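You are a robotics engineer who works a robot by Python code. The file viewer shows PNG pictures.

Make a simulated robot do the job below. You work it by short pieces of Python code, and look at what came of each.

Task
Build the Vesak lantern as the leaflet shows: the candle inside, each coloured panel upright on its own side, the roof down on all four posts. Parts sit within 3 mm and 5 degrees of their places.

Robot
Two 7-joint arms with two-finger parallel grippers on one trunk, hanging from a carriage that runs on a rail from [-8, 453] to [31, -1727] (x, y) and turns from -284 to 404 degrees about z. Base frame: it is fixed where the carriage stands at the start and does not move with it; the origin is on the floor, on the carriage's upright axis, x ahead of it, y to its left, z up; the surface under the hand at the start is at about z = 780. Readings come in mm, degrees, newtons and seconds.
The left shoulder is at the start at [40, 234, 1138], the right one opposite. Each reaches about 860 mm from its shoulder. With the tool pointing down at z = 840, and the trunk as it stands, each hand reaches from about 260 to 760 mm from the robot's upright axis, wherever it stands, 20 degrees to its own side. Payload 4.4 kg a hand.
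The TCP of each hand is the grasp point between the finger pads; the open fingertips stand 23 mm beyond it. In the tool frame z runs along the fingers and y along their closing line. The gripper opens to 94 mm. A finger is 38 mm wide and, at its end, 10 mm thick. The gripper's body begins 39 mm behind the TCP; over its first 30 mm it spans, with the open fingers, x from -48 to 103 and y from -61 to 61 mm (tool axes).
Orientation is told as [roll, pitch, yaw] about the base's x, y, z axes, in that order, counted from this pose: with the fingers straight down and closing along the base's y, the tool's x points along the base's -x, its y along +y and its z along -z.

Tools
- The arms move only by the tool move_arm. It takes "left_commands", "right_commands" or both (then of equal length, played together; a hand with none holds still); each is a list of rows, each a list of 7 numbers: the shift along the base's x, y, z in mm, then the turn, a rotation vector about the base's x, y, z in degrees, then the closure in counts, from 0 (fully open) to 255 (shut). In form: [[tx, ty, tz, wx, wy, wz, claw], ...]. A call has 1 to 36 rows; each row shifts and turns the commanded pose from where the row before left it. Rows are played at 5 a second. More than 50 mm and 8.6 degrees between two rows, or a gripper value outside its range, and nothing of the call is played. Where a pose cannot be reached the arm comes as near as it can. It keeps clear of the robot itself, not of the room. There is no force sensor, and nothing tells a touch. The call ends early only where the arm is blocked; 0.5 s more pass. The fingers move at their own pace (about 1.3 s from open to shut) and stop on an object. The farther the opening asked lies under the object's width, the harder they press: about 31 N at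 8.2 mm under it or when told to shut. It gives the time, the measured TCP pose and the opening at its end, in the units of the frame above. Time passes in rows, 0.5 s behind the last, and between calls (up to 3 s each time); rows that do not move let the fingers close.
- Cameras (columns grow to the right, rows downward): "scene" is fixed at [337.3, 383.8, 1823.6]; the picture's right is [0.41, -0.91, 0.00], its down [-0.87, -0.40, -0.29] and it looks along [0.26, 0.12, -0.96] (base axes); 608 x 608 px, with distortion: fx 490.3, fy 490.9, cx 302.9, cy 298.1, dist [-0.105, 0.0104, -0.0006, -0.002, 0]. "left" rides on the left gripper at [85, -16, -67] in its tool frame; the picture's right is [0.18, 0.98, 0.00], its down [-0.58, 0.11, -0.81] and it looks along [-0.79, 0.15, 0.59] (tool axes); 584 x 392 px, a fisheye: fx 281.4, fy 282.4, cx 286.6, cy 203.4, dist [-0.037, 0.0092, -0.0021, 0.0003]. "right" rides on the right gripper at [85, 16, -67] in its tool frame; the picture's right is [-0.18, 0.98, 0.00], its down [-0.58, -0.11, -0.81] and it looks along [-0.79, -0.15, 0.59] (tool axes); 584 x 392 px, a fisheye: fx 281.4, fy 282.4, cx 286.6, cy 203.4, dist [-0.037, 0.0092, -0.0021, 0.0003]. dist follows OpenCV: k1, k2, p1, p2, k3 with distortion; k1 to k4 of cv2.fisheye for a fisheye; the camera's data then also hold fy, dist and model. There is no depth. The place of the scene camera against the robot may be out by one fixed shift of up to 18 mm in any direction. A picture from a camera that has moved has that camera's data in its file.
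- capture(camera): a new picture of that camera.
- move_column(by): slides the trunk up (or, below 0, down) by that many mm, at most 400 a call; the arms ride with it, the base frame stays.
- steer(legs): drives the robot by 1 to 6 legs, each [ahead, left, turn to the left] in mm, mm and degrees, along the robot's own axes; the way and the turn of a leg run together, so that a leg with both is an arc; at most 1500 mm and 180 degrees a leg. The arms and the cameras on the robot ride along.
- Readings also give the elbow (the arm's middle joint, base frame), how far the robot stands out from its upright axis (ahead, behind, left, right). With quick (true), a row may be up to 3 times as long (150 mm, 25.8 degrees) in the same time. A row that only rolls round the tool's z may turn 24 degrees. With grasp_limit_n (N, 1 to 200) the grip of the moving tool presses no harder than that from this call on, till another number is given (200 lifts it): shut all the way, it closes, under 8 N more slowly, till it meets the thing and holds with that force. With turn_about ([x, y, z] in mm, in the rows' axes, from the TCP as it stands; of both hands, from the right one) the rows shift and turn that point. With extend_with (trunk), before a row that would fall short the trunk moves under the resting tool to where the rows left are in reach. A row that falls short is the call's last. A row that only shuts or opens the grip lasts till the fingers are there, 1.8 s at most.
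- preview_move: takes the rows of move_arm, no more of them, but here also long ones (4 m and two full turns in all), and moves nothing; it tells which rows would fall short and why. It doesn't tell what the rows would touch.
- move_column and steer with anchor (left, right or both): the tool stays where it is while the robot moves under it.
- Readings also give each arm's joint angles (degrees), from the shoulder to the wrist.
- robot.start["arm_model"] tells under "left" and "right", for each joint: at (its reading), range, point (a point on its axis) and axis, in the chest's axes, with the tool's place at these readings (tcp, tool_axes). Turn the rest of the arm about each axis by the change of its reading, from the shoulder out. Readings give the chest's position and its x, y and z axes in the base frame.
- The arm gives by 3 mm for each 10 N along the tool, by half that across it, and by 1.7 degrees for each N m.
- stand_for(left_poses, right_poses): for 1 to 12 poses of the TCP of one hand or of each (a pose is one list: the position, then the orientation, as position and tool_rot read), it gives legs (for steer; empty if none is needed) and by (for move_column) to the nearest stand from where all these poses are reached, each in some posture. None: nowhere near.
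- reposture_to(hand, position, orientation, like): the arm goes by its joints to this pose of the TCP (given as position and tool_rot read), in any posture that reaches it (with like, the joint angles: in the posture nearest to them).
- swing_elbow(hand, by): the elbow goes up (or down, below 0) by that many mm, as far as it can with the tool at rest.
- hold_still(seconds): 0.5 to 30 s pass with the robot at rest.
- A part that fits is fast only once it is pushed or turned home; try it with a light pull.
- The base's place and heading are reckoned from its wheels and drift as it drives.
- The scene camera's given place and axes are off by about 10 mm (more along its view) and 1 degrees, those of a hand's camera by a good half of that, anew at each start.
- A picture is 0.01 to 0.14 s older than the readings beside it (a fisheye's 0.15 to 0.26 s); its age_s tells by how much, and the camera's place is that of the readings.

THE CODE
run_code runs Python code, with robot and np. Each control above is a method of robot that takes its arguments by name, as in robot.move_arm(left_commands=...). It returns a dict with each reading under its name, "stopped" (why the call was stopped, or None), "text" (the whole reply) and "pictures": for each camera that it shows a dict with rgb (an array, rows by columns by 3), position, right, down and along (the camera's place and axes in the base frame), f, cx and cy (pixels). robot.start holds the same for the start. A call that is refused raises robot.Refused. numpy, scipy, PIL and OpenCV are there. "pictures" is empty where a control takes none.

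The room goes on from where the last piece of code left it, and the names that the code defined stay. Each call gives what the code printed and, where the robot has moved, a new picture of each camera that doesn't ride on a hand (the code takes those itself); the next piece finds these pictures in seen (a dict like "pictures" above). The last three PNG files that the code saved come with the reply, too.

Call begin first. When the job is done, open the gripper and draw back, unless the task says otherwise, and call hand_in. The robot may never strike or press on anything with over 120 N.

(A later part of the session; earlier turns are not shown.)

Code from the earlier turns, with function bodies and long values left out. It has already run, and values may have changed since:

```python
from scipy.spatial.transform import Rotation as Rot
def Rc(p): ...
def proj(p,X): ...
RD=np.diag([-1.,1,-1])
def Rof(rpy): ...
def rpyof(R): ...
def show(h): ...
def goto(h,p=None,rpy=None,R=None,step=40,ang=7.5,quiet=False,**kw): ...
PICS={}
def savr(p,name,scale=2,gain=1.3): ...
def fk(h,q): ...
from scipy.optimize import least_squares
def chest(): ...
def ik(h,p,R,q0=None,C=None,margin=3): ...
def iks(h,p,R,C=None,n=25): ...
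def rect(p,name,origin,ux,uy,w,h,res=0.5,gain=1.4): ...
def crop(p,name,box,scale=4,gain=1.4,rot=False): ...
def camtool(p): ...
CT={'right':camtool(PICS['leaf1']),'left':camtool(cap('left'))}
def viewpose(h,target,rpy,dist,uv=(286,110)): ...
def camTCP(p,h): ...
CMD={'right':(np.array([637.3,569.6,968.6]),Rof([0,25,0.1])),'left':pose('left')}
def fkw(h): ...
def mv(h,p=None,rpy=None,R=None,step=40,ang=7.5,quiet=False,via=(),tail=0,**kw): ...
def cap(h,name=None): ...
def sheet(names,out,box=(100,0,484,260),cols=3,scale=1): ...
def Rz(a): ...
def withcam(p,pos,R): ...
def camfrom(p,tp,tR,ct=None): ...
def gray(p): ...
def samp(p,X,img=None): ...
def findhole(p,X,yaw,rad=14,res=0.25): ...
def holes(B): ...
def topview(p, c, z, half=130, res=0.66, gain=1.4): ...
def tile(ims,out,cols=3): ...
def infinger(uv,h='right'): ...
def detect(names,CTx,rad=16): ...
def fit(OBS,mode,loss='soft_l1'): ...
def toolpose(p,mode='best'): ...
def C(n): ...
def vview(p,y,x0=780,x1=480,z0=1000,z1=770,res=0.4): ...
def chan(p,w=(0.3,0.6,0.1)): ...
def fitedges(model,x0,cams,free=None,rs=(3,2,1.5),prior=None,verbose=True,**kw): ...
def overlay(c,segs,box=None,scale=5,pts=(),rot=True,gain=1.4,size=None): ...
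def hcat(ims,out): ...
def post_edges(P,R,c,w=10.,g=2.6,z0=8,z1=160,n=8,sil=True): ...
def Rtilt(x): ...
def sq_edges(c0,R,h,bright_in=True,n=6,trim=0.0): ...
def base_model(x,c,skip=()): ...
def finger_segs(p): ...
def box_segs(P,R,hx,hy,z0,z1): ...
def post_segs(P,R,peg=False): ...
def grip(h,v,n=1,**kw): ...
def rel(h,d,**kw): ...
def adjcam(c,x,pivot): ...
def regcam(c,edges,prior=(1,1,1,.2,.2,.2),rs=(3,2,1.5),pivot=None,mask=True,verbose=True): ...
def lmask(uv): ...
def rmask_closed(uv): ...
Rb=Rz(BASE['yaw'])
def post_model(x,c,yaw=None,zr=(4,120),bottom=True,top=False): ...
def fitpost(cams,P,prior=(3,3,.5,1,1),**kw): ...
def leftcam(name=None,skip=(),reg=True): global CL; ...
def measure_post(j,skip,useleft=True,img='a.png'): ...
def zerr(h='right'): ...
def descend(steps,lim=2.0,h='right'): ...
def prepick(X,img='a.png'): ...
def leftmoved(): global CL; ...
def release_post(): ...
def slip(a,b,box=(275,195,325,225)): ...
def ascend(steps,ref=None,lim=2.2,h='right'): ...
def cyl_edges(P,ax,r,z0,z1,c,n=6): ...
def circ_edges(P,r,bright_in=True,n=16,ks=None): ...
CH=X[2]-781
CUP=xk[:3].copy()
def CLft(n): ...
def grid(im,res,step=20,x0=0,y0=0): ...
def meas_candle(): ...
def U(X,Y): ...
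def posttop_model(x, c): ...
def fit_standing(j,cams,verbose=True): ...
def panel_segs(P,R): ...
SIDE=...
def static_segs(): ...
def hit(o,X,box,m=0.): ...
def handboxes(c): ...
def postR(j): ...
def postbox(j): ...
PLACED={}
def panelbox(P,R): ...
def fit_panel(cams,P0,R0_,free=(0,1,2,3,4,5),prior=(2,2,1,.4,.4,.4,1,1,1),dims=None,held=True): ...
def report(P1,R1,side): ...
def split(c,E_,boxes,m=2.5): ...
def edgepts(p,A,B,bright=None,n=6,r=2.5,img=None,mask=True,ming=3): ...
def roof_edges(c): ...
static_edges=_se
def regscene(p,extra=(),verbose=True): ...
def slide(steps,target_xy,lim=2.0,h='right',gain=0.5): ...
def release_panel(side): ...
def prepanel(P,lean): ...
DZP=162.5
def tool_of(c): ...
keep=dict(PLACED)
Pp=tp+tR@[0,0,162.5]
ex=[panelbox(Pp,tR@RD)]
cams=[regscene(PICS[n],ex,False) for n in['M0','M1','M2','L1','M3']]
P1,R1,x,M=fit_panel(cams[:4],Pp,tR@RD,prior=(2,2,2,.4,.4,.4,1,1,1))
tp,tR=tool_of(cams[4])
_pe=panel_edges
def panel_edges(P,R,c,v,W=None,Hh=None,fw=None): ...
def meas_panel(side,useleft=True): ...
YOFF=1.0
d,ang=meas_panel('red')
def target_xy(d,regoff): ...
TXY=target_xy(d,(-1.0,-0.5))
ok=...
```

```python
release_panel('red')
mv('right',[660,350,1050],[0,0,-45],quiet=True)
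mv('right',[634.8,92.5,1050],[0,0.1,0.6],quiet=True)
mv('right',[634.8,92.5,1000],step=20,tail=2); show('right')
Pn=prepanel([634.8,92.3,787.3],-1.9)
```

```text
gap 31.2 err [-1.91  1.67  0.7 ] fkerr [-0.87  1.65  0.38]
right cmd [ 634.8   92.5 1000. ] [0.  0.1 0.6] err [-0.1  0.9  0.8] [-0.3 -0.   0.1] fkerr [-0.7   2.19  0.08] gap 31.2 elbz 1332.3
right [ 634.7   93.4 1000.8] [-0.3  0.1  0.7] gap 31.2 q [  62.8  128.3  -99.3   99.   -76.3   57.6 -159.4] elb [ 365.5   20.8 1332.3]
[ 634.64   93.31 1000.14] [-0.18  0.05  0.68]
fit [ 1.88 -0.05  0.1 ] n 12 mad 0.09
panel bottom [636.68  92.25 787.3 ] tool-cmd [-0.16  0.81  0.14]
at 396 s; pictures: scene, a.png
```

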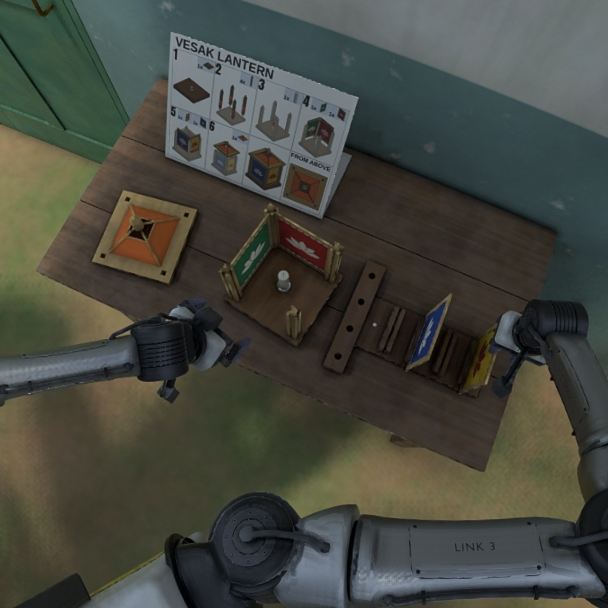

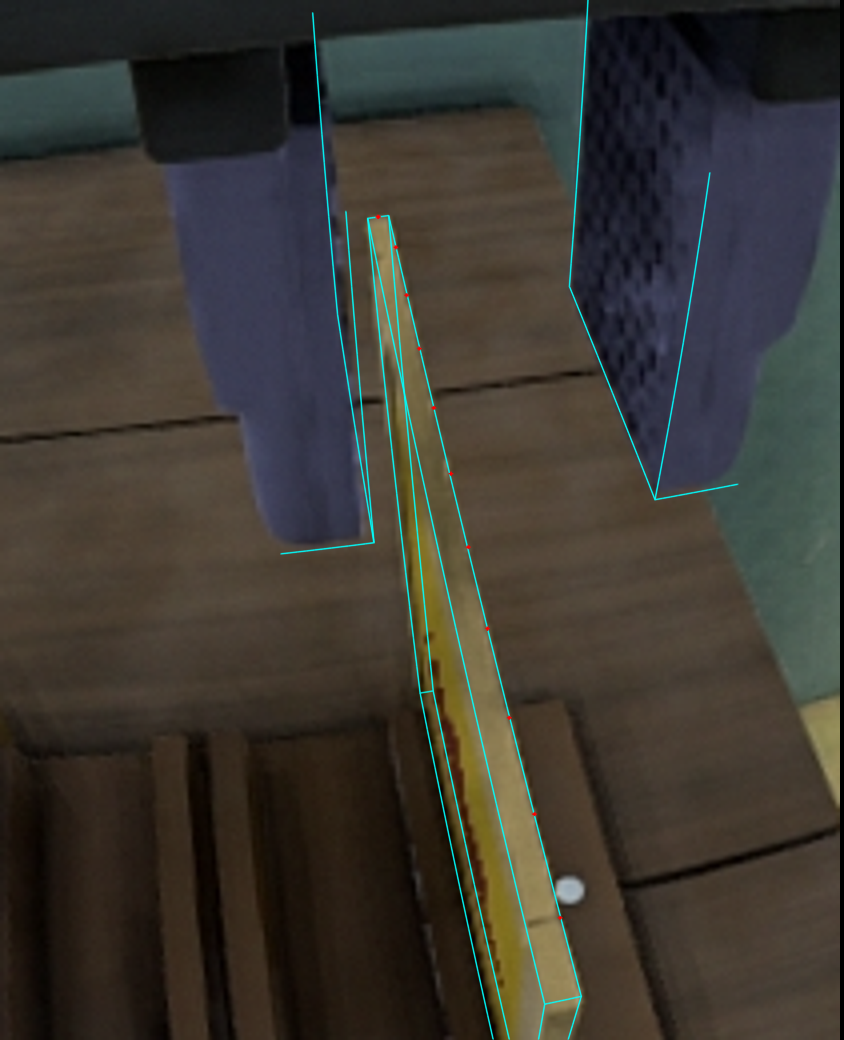

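```python
mv('right',[635.0,91.2,949.6],[0.1,0.1,0.7],step=15,tail=2)
grip('right',255,4); p=cap('right','py2'); print(toolpose(p)[0],rpyof(toolpose(p)[1]))
ok=ascend([3,4,5,8,10])
cap('right','py3')
hcat([np.array(crop(PICS[n],None,(190,0,350,260),3,1.4,True)) for n in ['pg2','py2','py3']],'a.png')
```

```text
right cmd [635.   91.2 949.6] [0.1 0.1 0.7] err [ 0.1  0.7 -0.7] [-0.4 -0.   0. ] fkerr [0.15 1.38 0.58] gap 31.2 elbz 1308.0
gap 3.3 err [ 0.1  1.1 -0.6] fkerr [-0.45  1.1   0.51]
[634.68  92.04 949.12] [-0.07  0.04  0.68]
z 952.6 mean [ 0.94 -0.29  0.63] fk [ 0.67 -0.13  0.84] gap 3.3 
z 956.6 mean [-0.04 -0.58  0.49] fk [ 0.7  -0.22 -0.01] gap 3.3 
z 961.6 mean [ 0.98 -0.71  1.14] fk [ 0.98 -0.54  0.46] gap 3.3 
z 969.6 mean [ 0.65 -1.39  0.95] fk [ 0.93 -1.57  0.84] gap 3.3 
z 979.6 mean [-0.84 -1.    1.04] fk [ 0.2  -0.23  0.84] gap 3.3
at 403 s; pictures: scene, a.png
```

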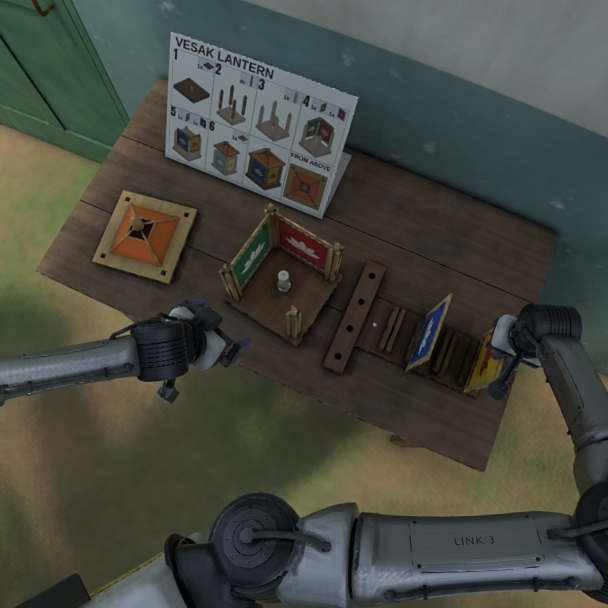

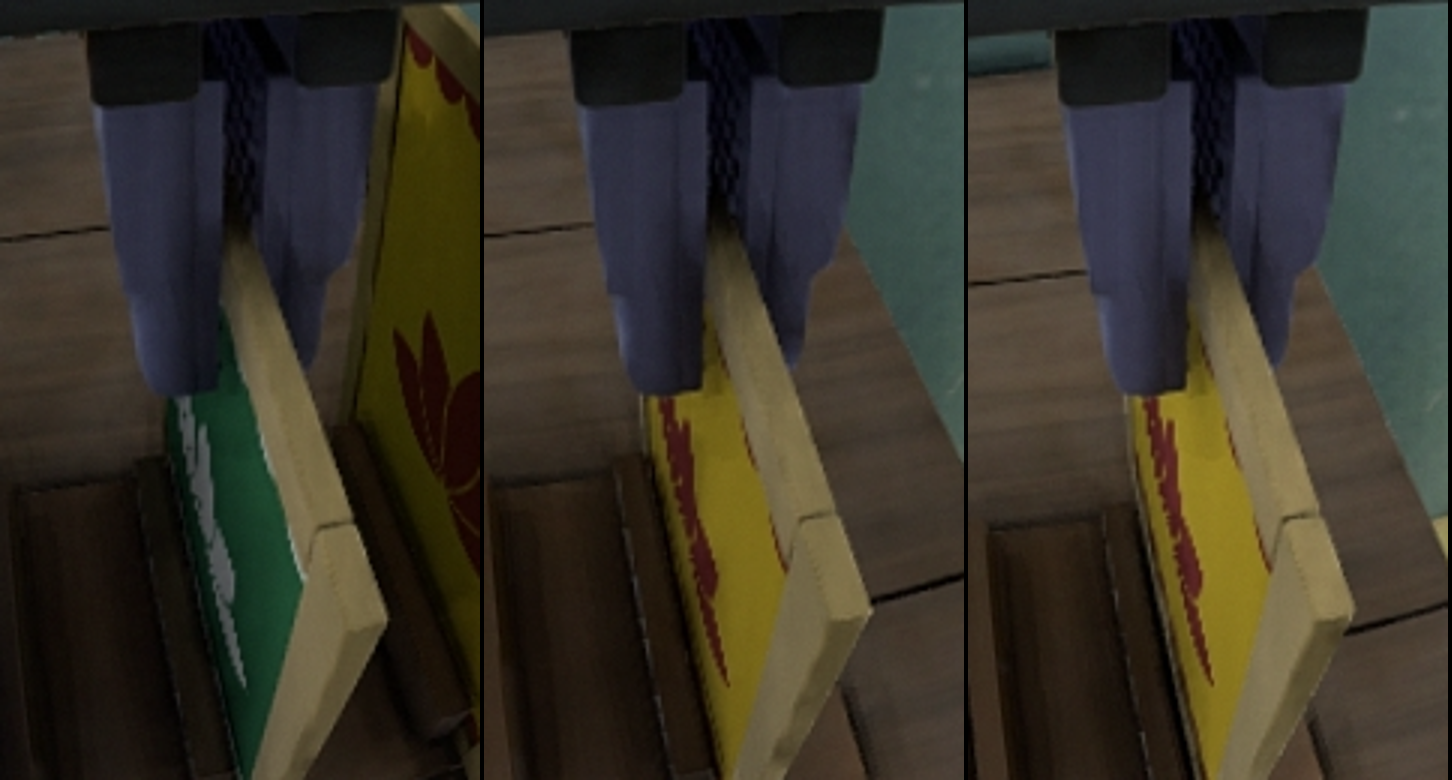

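```python
rel('right',[0,0,1185-CMD['right'][0][2]],step=30,quiet=True)
Pc,yw=SIDE['yellow']
print(ik('left',[465,660,1050],Rof([0,-28,-50])))
mv('left',[460,660,1050],[0,-28,-50],quiet=True)
mv('right',[Pc[0],Pc[1],1185],[0,0,yw],step=30,quiet=True); show('right')
mv('right',[Pc[0]+0.8,Pc[1]-1.2,1157],step=10,tail=2)
d,ang=meas_panel('yellow')
```

```text
(array([ 85.78, -13.26, -91.48,  70.85,  97.64, -62.38, -24.79]), np.float64(0.0004905477770111455), array([ 114.66,  844.33, 1205.41]))
right [ 607.8  460.9 1183.9] [-0.1 -0.1 -8. ] gap 3.3 q [ 18.3 103.4  -9.2 115.2 -74.6  93.3 -93.6] elb [ 513.5  148.5 1323.2]
right cmd [ 611.07  459.01 1157.  ] [ 0.    0.   -8.08] err [-0.47  0.19  0.5 ] [-0.11 -0.09  0.18] fkerr [-1.26  1.8   0.53] gap 3.3 elbz 1312.8
reg right [-0.17  0.42  0.  ] [0.13 0.03 0.03]
kinematic: bottom z 994.6 along -0.00 across 0.13 rot(along,across,z) [-0.15 -0.08  0.01]
registered: bottom z 994.5 along -0.42 across 1.05 rot(along,across,z) [-0.03 -0.03  0.04]
reg left [ 0.98 -0.44 -0.99] [0.1  0.12 0.06]
fit [ 0.96 -0.89 -0.95  0.03  0.05  0.03  0.    0.    0.  ] n 23 mad 0.06
vision:    bottom z 993.6 along 0.65 across 0.30 rot(along,across,z) [-0.    0.02  0.07]
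at 411 s; pictures: scene, a.png
```

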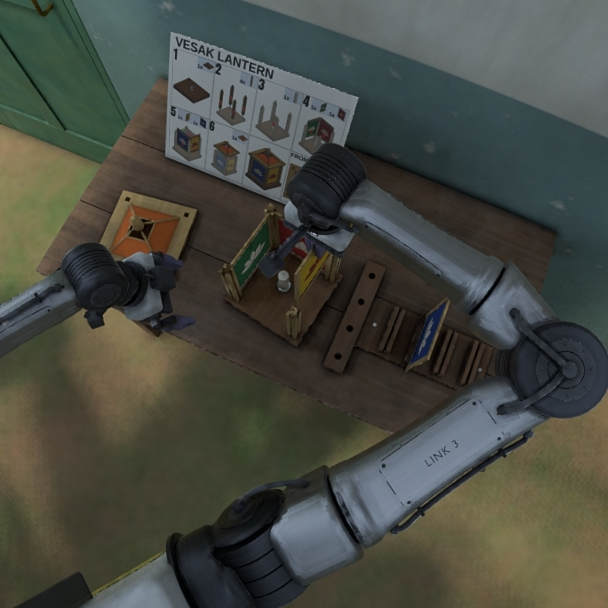

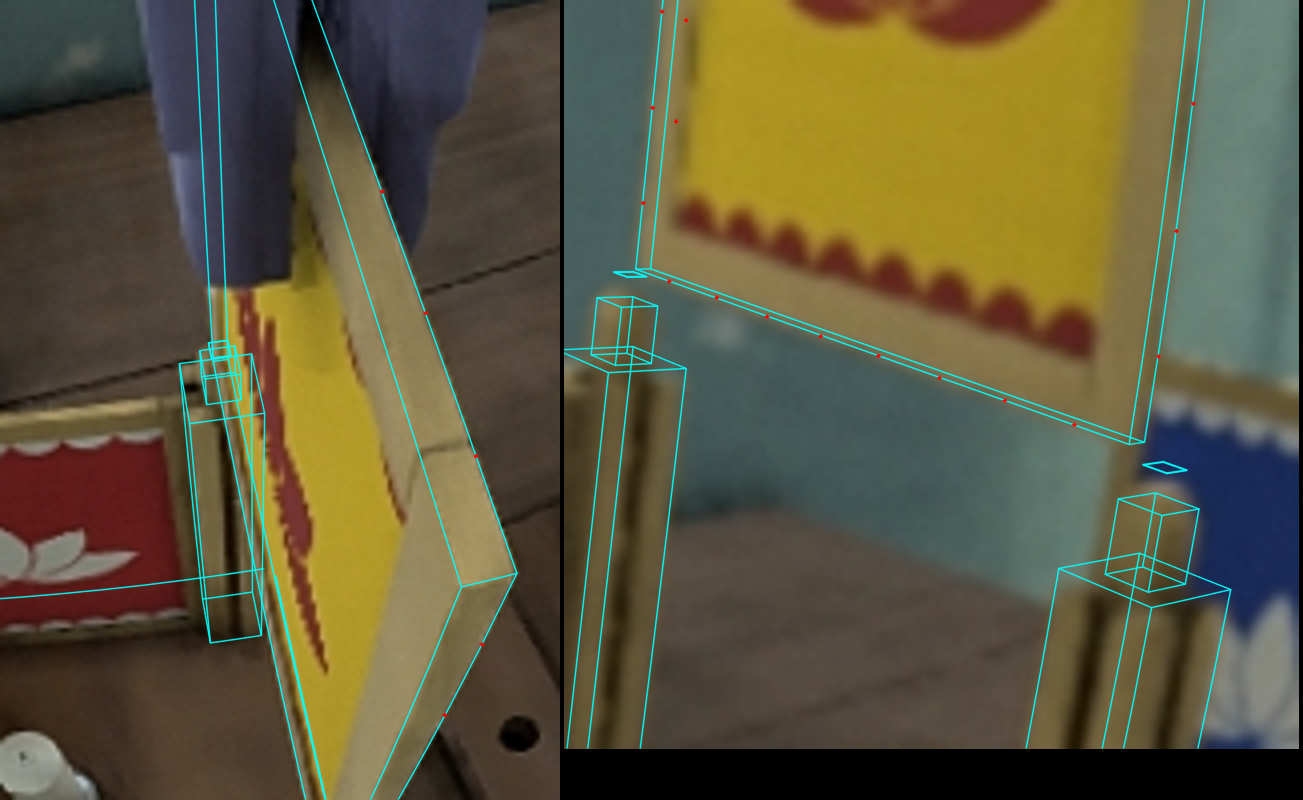

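```python
rel('right',[-0.4,-0.5,-1],quiet=True)
descend([5,5,5],lim=1.8)
d,ang=meas_panel('yellow')
```

```text
start [ 610.67  458.51 1156.  ] [-0.29  0.88  0.24] [-0.71  1.92  0.35]
z 1151.0 mean [ 0.01 -0.3  -0.25] fk [ 0.08 -0.26  0.14] gap 3.3
z 1146.0 mean [0.14 0.35 0.3 ] fk [-0.3   0.08  0.4 ] gap 3.3
z 1141.0 mean [0.54 0.18 0.28] fk [-0.3   0.14  1.15] gap 3.3
reg right [-0.11  0.73  0.  ] [0.08 0.04 0.05]
kinematic: bottom z 978.8 along 0.47 across 0.07 rot(along,across,z) [-0.16 -0.1   0.02]
registered: bottom z 978.7 along 0.07 across 1.15 rot(along,across,z) [-0.09 -0.05  0.07]
reg left [ 1.17 -0.12 -1.07] [0.11 0.1  0.07]
fit [ 0.14 -0.27  0.86  0.01  0.13  0.01  0.    0.    0.  ] n 20 mad 0.09
vision:    bottom z 979.6 along 0.25 across 0.90 rot(along,across,z) [-0.08  0.08  0.08]
at 413 s; pictures: scene, a.png
```

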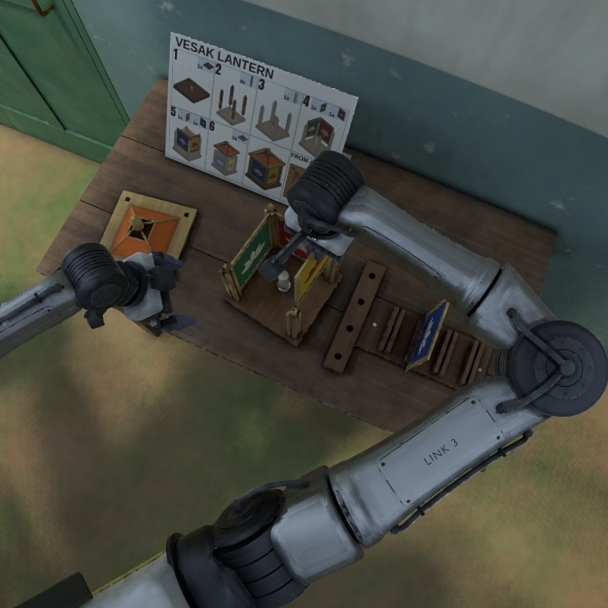

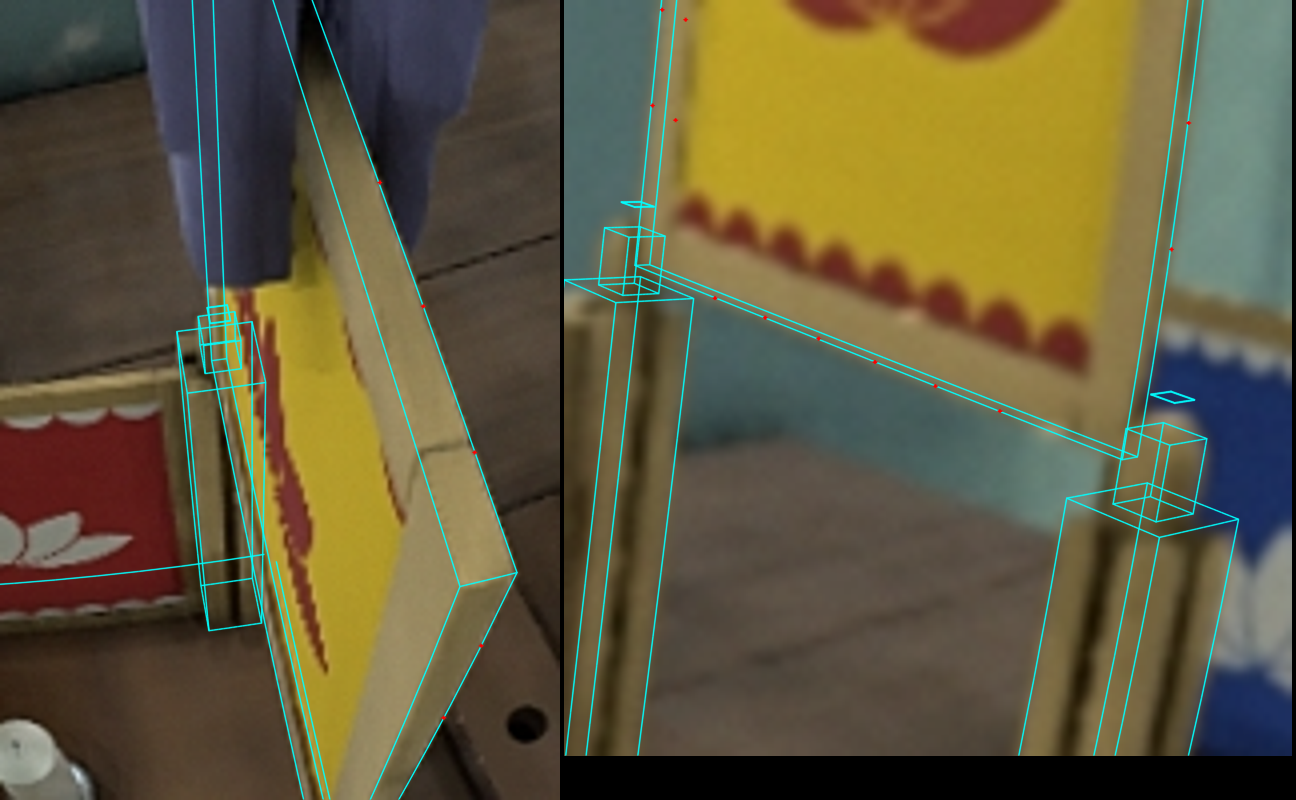

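```python
TXY=target_xy(d,(-0.1,0.4)); print(TXY,SIDE['yellow'][0])
rel('right',[-0.3,-0.7,0],quiet=True)
ok=slide([4,4,4,4,6,8,10],TXY,gain=0.35)
if ok: ok=slide([12]*10+[6,4,3,2,2,2,2,2],TXY+[0,0.4],lim=2.3,gain=0.35)
cap('right','py5')
hcat([np.array(crop(PICS[n],None,(190,0,350,260),3,1.4,True)) for n in ['py2','py5']]+[np.array(crop(cap('left'),None,(150,0,400,260),3,1.4,True))],'a.png')
```

```text
[610.62 458.76] [610.27 460.21 801.38]
z 1137.3 xy err [ 0.32 -0.26] zerr 0.70 give -0.10 gap 3.3
z 1133.7 xy err [-1.03  0.27] zerr 0.68 give -0.08 gap 3.3
z 1129.3 xy err [-1.08 -0.33] zerr 0.45 give -0.29 gap 3.3
z 1125.1 xy err [-0.22 -0.24] zerr 0.21 give -0.40 gap 3.3
z 1119.4 xy err [ 0.14 -0.35] zerr 0.76 give 0.31 gap 3.3
z 1111.7 xy err [-0.01  0.33] zerr 1.07 give 0.60 gap 3.3
z 1102.5 xy err [-0.43  0.66] zerr 1.67 give 0.99 gap 3.3
z 1090.0 xy err [ 0.26 -0.54] zerr 1.18 give -0.49 gap 3.3
z 1076.7 xy err [-0.55 -0.67] zerr -0.00 give -1.43 gap 3.3
z 1065.0 xy err [-0.46  0.3 ] zerr 0.47 give -0.48 gap 3.3
z 1053.2 xy err [-0.05 -0.7 ] zerr 0.12 give -0.42 gap 3.3
z 1041.4 xy err [1.22 0.51] zerr 0.51 give 0.32 gap 3.3
z 1030.0 xy err [-0.16 -0.18] zerr 1.11 give 0.74 gap 3.3
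z 1017.7 xy err [-0.32  0.75] zerr 0.95 give 0.37 gap 3.3
z 1005.4 xy err [ 0.66 -0.25] zerr 0.48 give -0.37 gap 3.3
z 993.2 xy err [-0.09 -1.04] zerr 0.70 give -0.15 gap 3.3
z 981.6 xy err [-0.68 -0.07] zerr 0.77 give 0.06 gap 3.3
z 975.8 xy err [-0.29  0.35] zerr 0.81 give 0.16 gap 3.3
z 971.5 xy err [-0.69  0.38] zerr 0.58 give -0.18 gap 3.3
z 967.9 xy err [-1.02  0.25] zerr 0.19 give -0.53 gap 3.3
z 965.5 xy err [-0.57 -0.54] zerr 0.13 give -0.40 gap 3.3
z 963.7 xy err [-0.29 -0.29] zerr -0.28 give -0.58 gap 3.3
z 963.5 xy err [ 0.09 -0.26] zerr 1.47 give 1.46 gap 3.3
z 963.3 xy err [0.11 0.56] zerr 3.45 give 3.44 gap 3.3
resistance
at 435 s; pictures: scene, a.png
```

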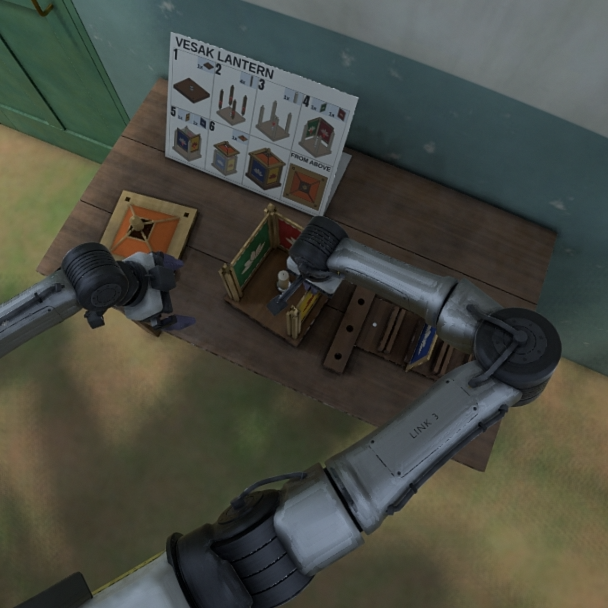

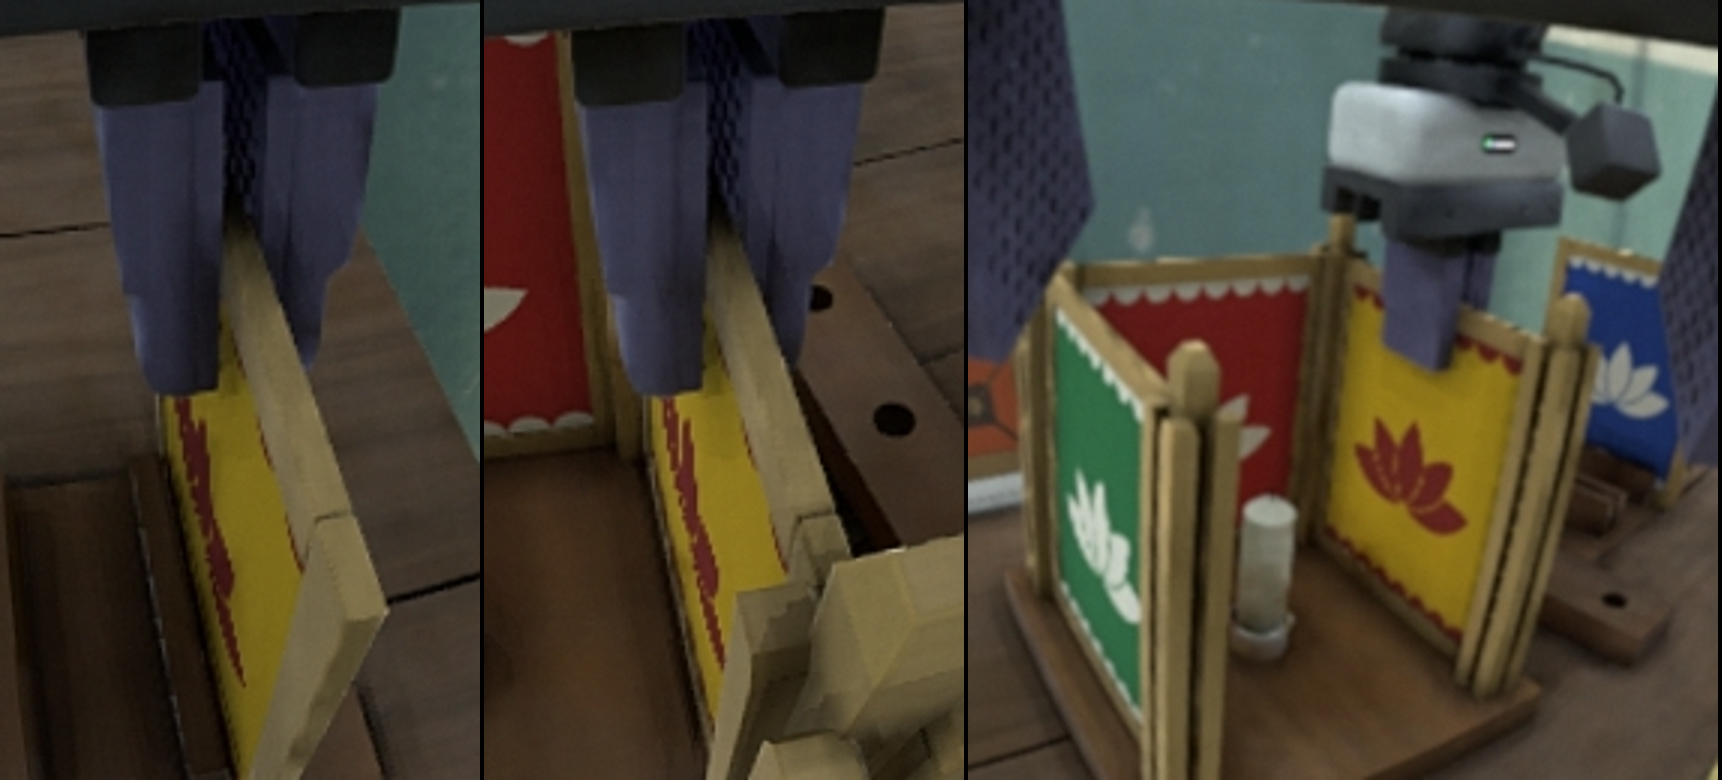

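```python
release_panel('yellow')
mv('right',[633,217,1050],[0,0.1,0.7],quiet=True)
mv('right',[632.5,217,1000],step=20,tail=2); show('right')
Pn=prepanel([633.3,217.8,787.3],2.0)
cl1=regscene(cap('left','cand1'))
mv('left',[420,590,960],[0,-25,-18],quiet=True,tail=1); cl2=regscene(cap('left','cand2'))
P=np.array([*CUP[:2],801.4])
for c in(cl1,cl2): c['_P']=P
x,M=fitedges(lambda x,c:cyl_edges(P+[x[0],x[1],0],Rtilt([x[2],x[3],0])[:,2],11,22,72,c,5),[0,0,0,0],[cl1,cl2],prior=(.5,.5,3,3),mask=False)
hcat([overlay(c,[e[:2] for e in cyl_edges(P,[0,0,1],11,0,CH,c)+circ_edges(P+[0,0,CH],11)+circ_edges(CUP,14.8)],scale=7) for c in(cl1,cl2)],'b.png')
```

```text
gap 31.2 err [-0.89  0.5   0.3 ] fkerr [-2.39  0.88  0.7 ]
right cmd [ 632.5  217.  1000. ] [0.  0.1 0.7] err [-0.9  1.2  1.4] [ 0.  -0.1 -0.1] fkerr [-1.52  2.99  0.37] gap 31.2 elbz 1385.9
right [ 631.6  218.2 1001.4] [0.  0.  0.6] gap 31.2 q [  33.8  123.   -79.   111.3  -72.7   45.3 -140.5] elb [ 432.7   90.1 1385.9]
[ 631.81  218.33 1001.27] [-0.04 -0.02  0.64]
fit [ 0.46 -0.51  0.13] n 11 mad 0.04
panel bottom [633.76 217.29 787.3 ] tool-cmd [-0.69  1.33  1.27]
reg left [ 7.43 -0.49 -1.65] [ 0.13  0.22 -0.87]
reg left [ 2.26 -0.34 -0.34] [0.07 0.18 0.05]
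fit [-1.33 -0.32 -0.74 -1.65] n 20 mad 0.14
at 444 s; pictures: scene, a.png, b.png
```

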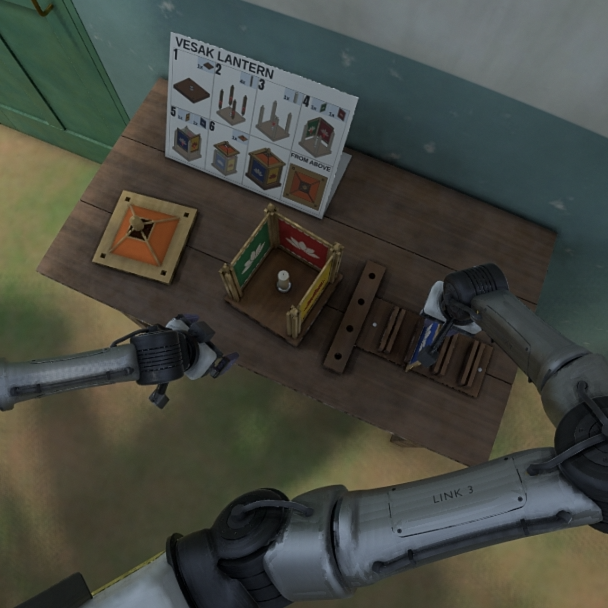

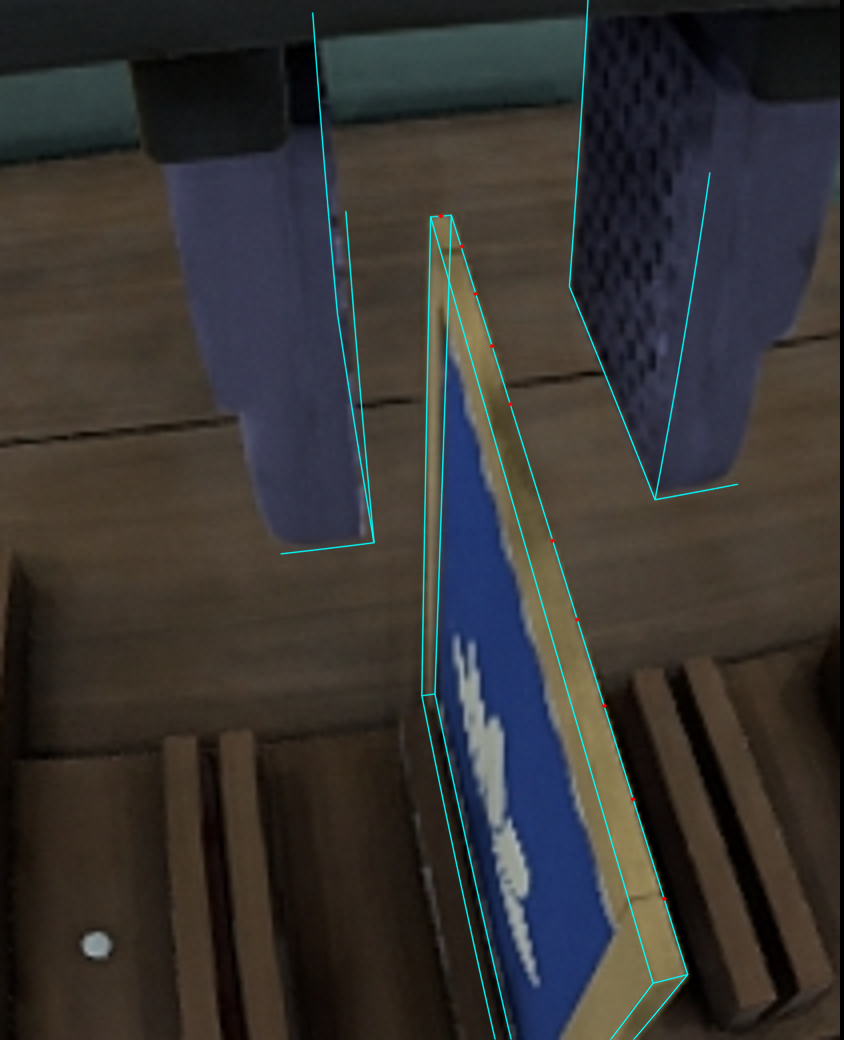

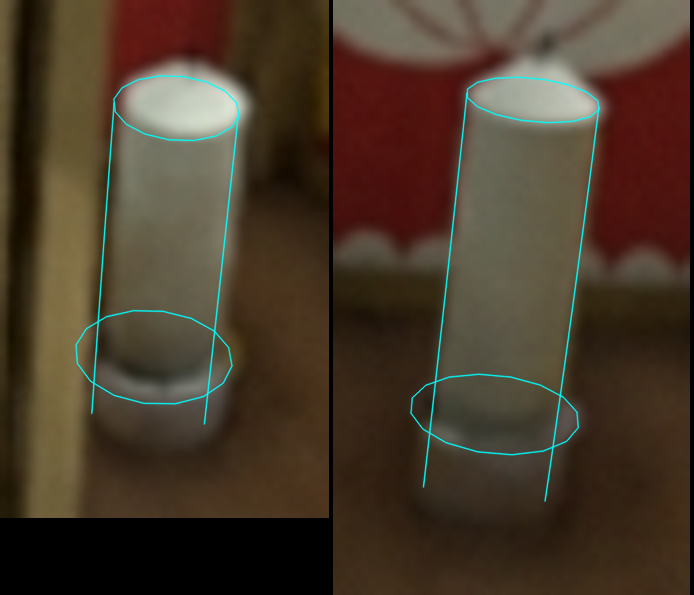

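```python
mv('right',[632.7,215.2,949.0],[0,0.15,0.8],step=15,tail=2)
grip('right',255,4); p=cap('right','pb2'); print(toolpose(p)[0],rpyof(toolpose(p)[1]))
ok=ascend([3,4,5,8,10])
cap('right','pb3')
hcat([np.array(crop(PICS[n],None,(190,0,350,260),3,1.4,True)) for n in ['pg2','pb2','pb3']],'a.png')
hcat([overlay(C(n),static_segs()+[e[:2] for e in circ_edges(CUP,14.8)],box=(190,0,400,260),scale=4) for n in('cand1','cand2')],'b.png')
```

```text
right cmd [632.7 215.2 949. ] [0.   0.15 0.8 ] err [ 0.5  0.6 -0.2] [ 0.   -0.15 -0.2 ] fkerr [-0.46  0.85 -1.32] gap 31.2 elbz 1356.0
gap 3.2 err [ 0.5  0.8 -0.2] fkerr [-1.36  1.44 -1.59]
[632.77 215.3  948.27] [ 0.07 -0.02  0.7 ]
z 952.0 mean [-0.34  0.19  0.08] fk [ 0.5  -0.93  0.51] gap 3.2 
z 956.0 mean [-0.48  0.98 -0.35] fk [0.57 0.07 0.37] gap 3.2 
z 961.0 mean [-1.18  0.49  0.24] fk [ 0.02 -0.2   0.52] gap 3.2 
z 969.0 mean [-0.65  0.51 -0.22] fk [ 0.19 -0.54  0.09] gap 3.2 
z 979.0 mean [-0.3   0.11  1.03] fk [ 0.71 -0.98  1.  ] gap 3.2
at 451 s; pictures: scene, a.png, b.png
```

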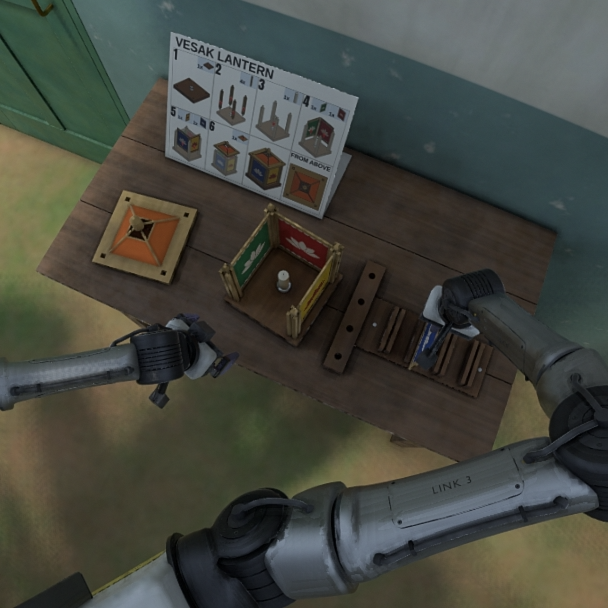

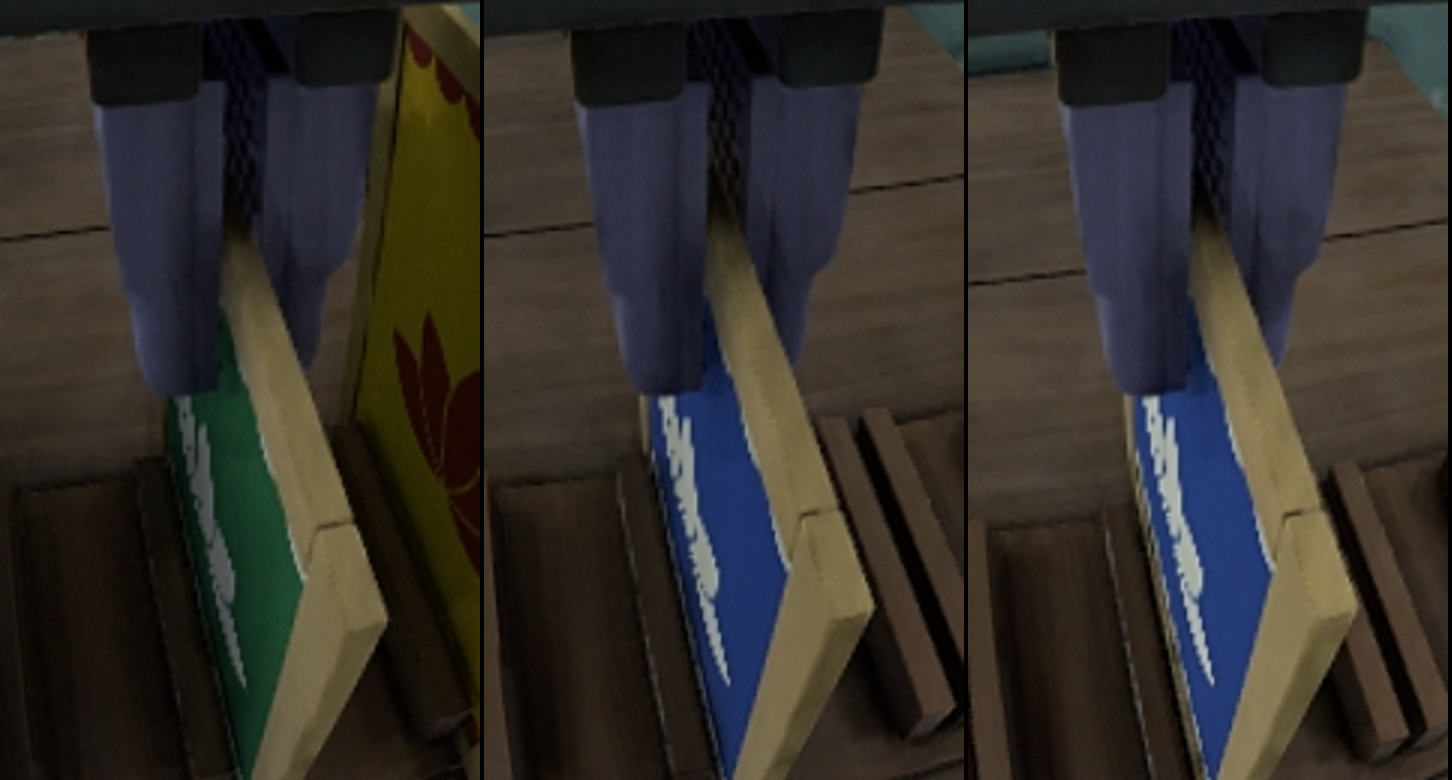

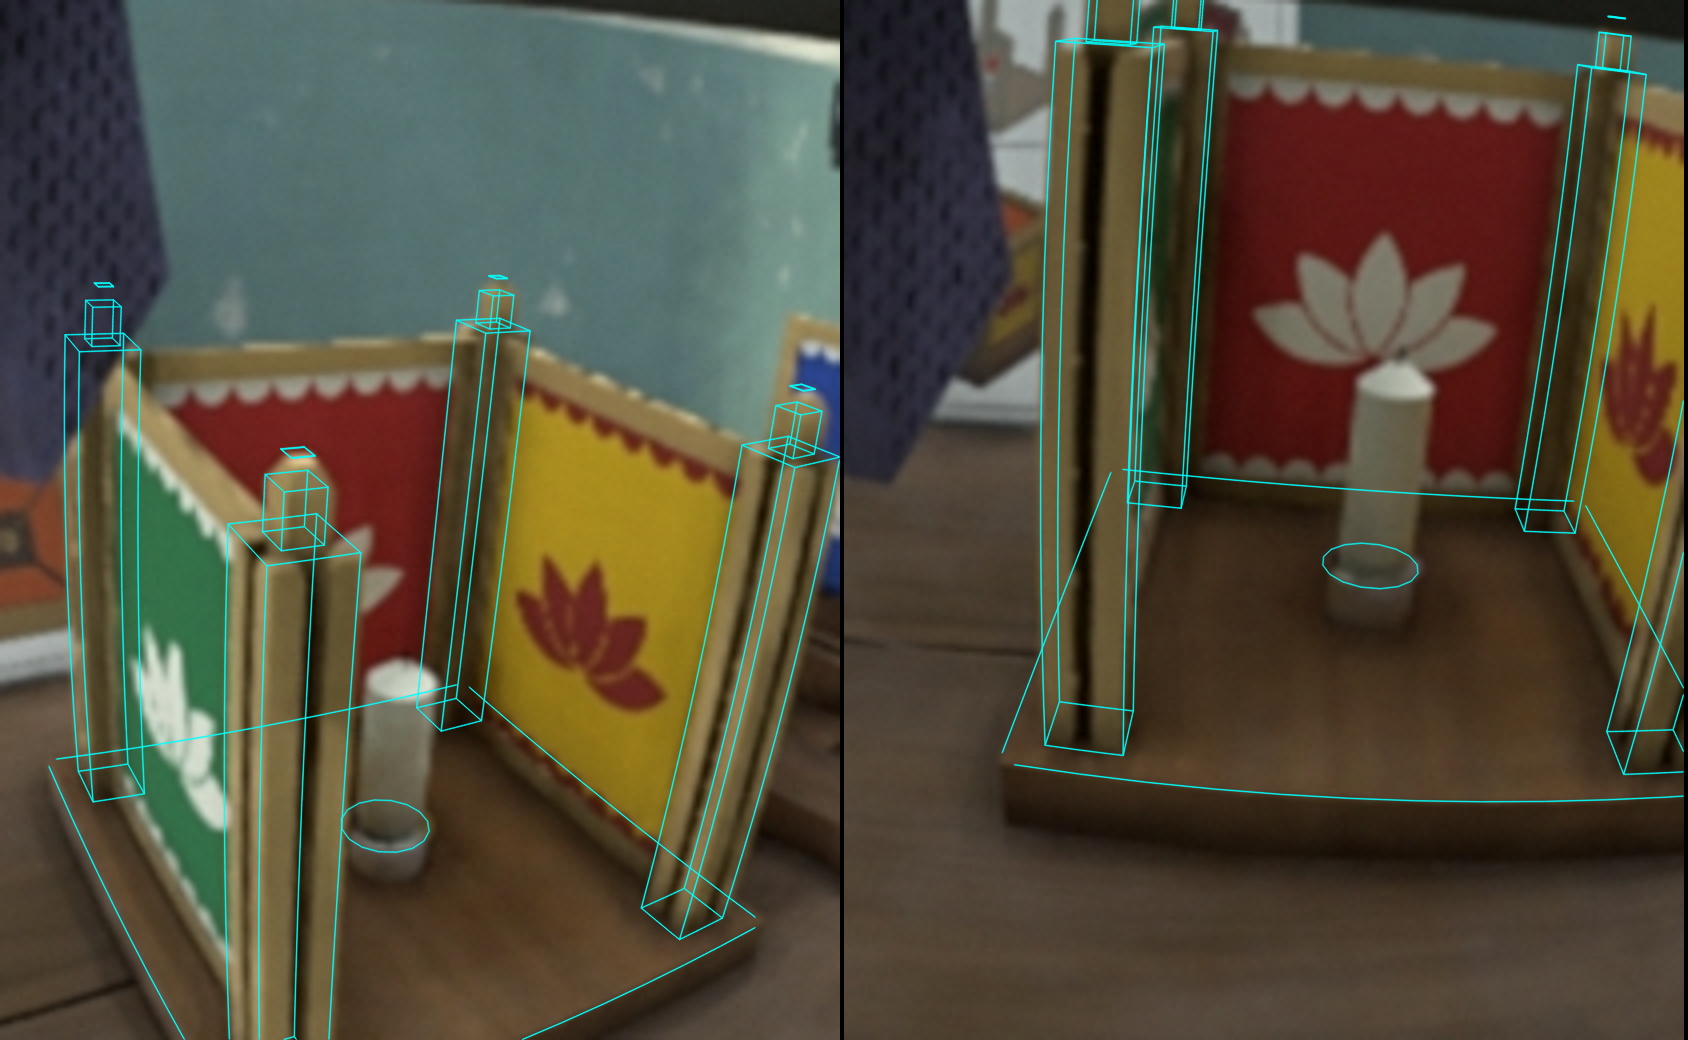

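```python
_ls=least_squares
def rob(r,s=0.3): return np.sign(r)*s*np.sqrt(np.log1p((r/s)**2))
def regcam(c,edges,prior=(1,1,1,.2,.2,.2),rs=(3,2,1.5),pivot=None,mask=True,verbose=True,x0=None):
    x=np.zeros(6); img=chan(c); pivot=np.array(c['position']) if pivot is None else pivot
    for r in rs:
        cc=adjcam(c,x,pivot); X=[];UV=[];NN=[]
        for e in edges:
            if e is None: continue
            for t,uv,nn,g in edgepts(cc,e[0],e[1],e[2],e[3],r,img,mask=mask):
                X.append(e[0]*(1-t)+e[1]*t);UV.append(uv);NN.append(nn)
        X,UV,NN=map(np.array,(X,UV,NN))
        f=lambda z:np.r_[rob(((proj(adjcam(c,z,pivot),X)-UV)*NN).sum(1),0.6 if r>2.4 else 0.35)*0.6,z/np.array(prior)*0.3]
        o=least_squares(f,x); x=o.x
    if verbose: print('reg',c['cam'],x,'n',len(X),'mad',(np.median(abs(o.fun[:-6]))/.6).round(2))
    return adjcam(c,x,pivot)
def regscene(p,extra=(),verbose=True):
    c=C(p); return regcam(c,static_edges(c,extra),prior=(.9,.9,.6,.17,.17,.17),rs=(3,2.5,2,1.5),mask=False,verbose=verbose)
regscene(PICS['cand1']);regscene(PICS['cand2'])
rel('right',[0,0,1185-CMD['right'][0][2]],step=30,quiet=True)
Pc,yw=SIDE['blue']
mv('left',[385,590,1020],[0,-32,-15],quiet=True)
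mv('right',[Pc[0]+20,Pc[1],1185],[0,0,yw],step=30,quiet=True); show('right')
mv('right',[Pc[0]+0.3,Pc[1]-1.2,1175],step=15,quiet=True)
mv('right',[Pc[0]+0.3,Pc[1]-1.2,1157],step=10,tail=2)
d,ang=meas_panel('blue')
```

```text
reg left [ 0.54 -0.04 -0.28  0.08  0.09  0.2 ] n 47 mad 0.13
reg left [ 1.26 -0.14 -0.31  0.04  0.05  0.07] n 35 mad 0.2
right [ 565.8  544.9 1183.9] [ -0.2  -0.1 -98. ] gap 3.2 q [ -9.9 133.7  -0.9 116.9 -53.3  62.1  -5. ] elb [ 478.8  262.9 1484.6]
right cmd [ 547.21  543.36 1157.  ] [  0.     0.   -98.08] err [-1.51 -1.46 -0.8 ] [-0.07  0.21  0.08] fkerr [-1.02 -0.4  -0.48] gap 3.2 elbz 1468.7
reg right [ 0.29 -0.04 -0.    0.01  0.01  0.03] n 13 mad 0.13
kinematic: bottom z 993.9 along 2.53 across -0.18 rot(along,across,z) [-0.21 -0.13 -0.49]
registered: bottom z 993.9 along 2.52 across 0.13 rot(along,across,z) [-0.22 -0.12 -0.47]
reg left [-0.2   0.29 -0.19  0.03  0.1   0.04] n 41 mad 0.28
fit [-0.26  1.56  0.64  0.01  0.77  0.    0.    0.    0.  ] n 23 mad 0.36
vision:    bottom z 994.5 along 1.01 across -0.33 rot(along,across,z) [-0.2   0.65 -0.47]
at 459 s; pictures: scene, a.png
```

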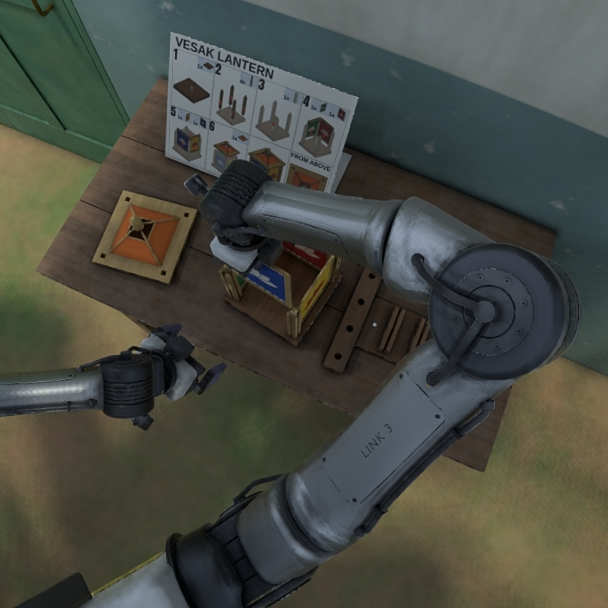

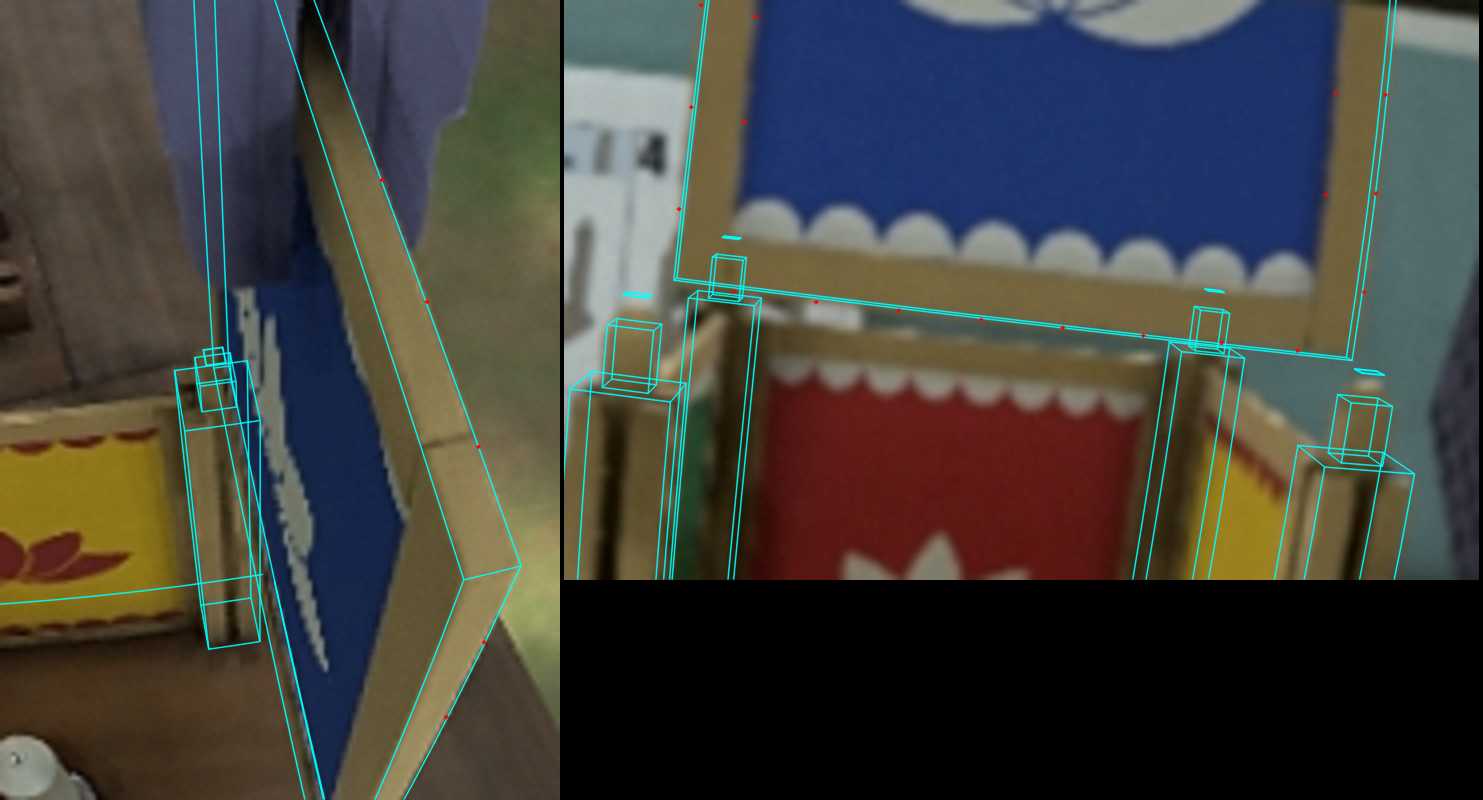

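```python
u=Rb@[0,-1,0]; n_=Rb@[1,0,0]
dR=Rot.from_rotvec(-0.4*n_+0.25*np.array([0,0,1])+0.15*u,degrees=True).as_matrix()
arm=np.array([0,0,-DZP]); sh=-(dR@arm-arm)-np.array([*d,0]); print(sh)
mv('right',CMD['right'][0]+sh+[0,0,-1],R=dR@CMD['right'][1],step=3,tail=2)
d,ang=meas_panel('blue')
```

```text
[ 0.19  2.14 -0.  ]
right cmd [ 547.4  545.5 1156. ] [  0.15  -0.4  -97.83] err [-0.6 -0.2  0.1] [-0.29  0.09 -0.27] fkerr [-1.37 -0.69  0.55] gap 3.2 elbz 1471.2
reg right [ 0.31 -0.06 -0.   -0.01 -0.06  0.03] n 12 mad 0.15
kinematic: bottom z 993.8 along 0.85 across 0.18 rot(along,across,z) [ 0.04 -0.64 -0.49]
registered: bottom z 993.8 along 0.89 across 0.79 rot(along,across,z) [ 0.1  -0.64 -0.46]
reg left [-0.27  0.38 -0.13  0.02  0.08  0.04] n 41 mad 0.28
fit [-0.29  1.04  0.98  0.01  0.55  0.    0.    0.    0.  ] n 23 mad 0.26
vision:    bottom z 994.8 along -0.10 across 0.36 rot(along,across,z) [ 0.12 -0.09 -0.46]
at 460 s; pictures: scene, a.png
```

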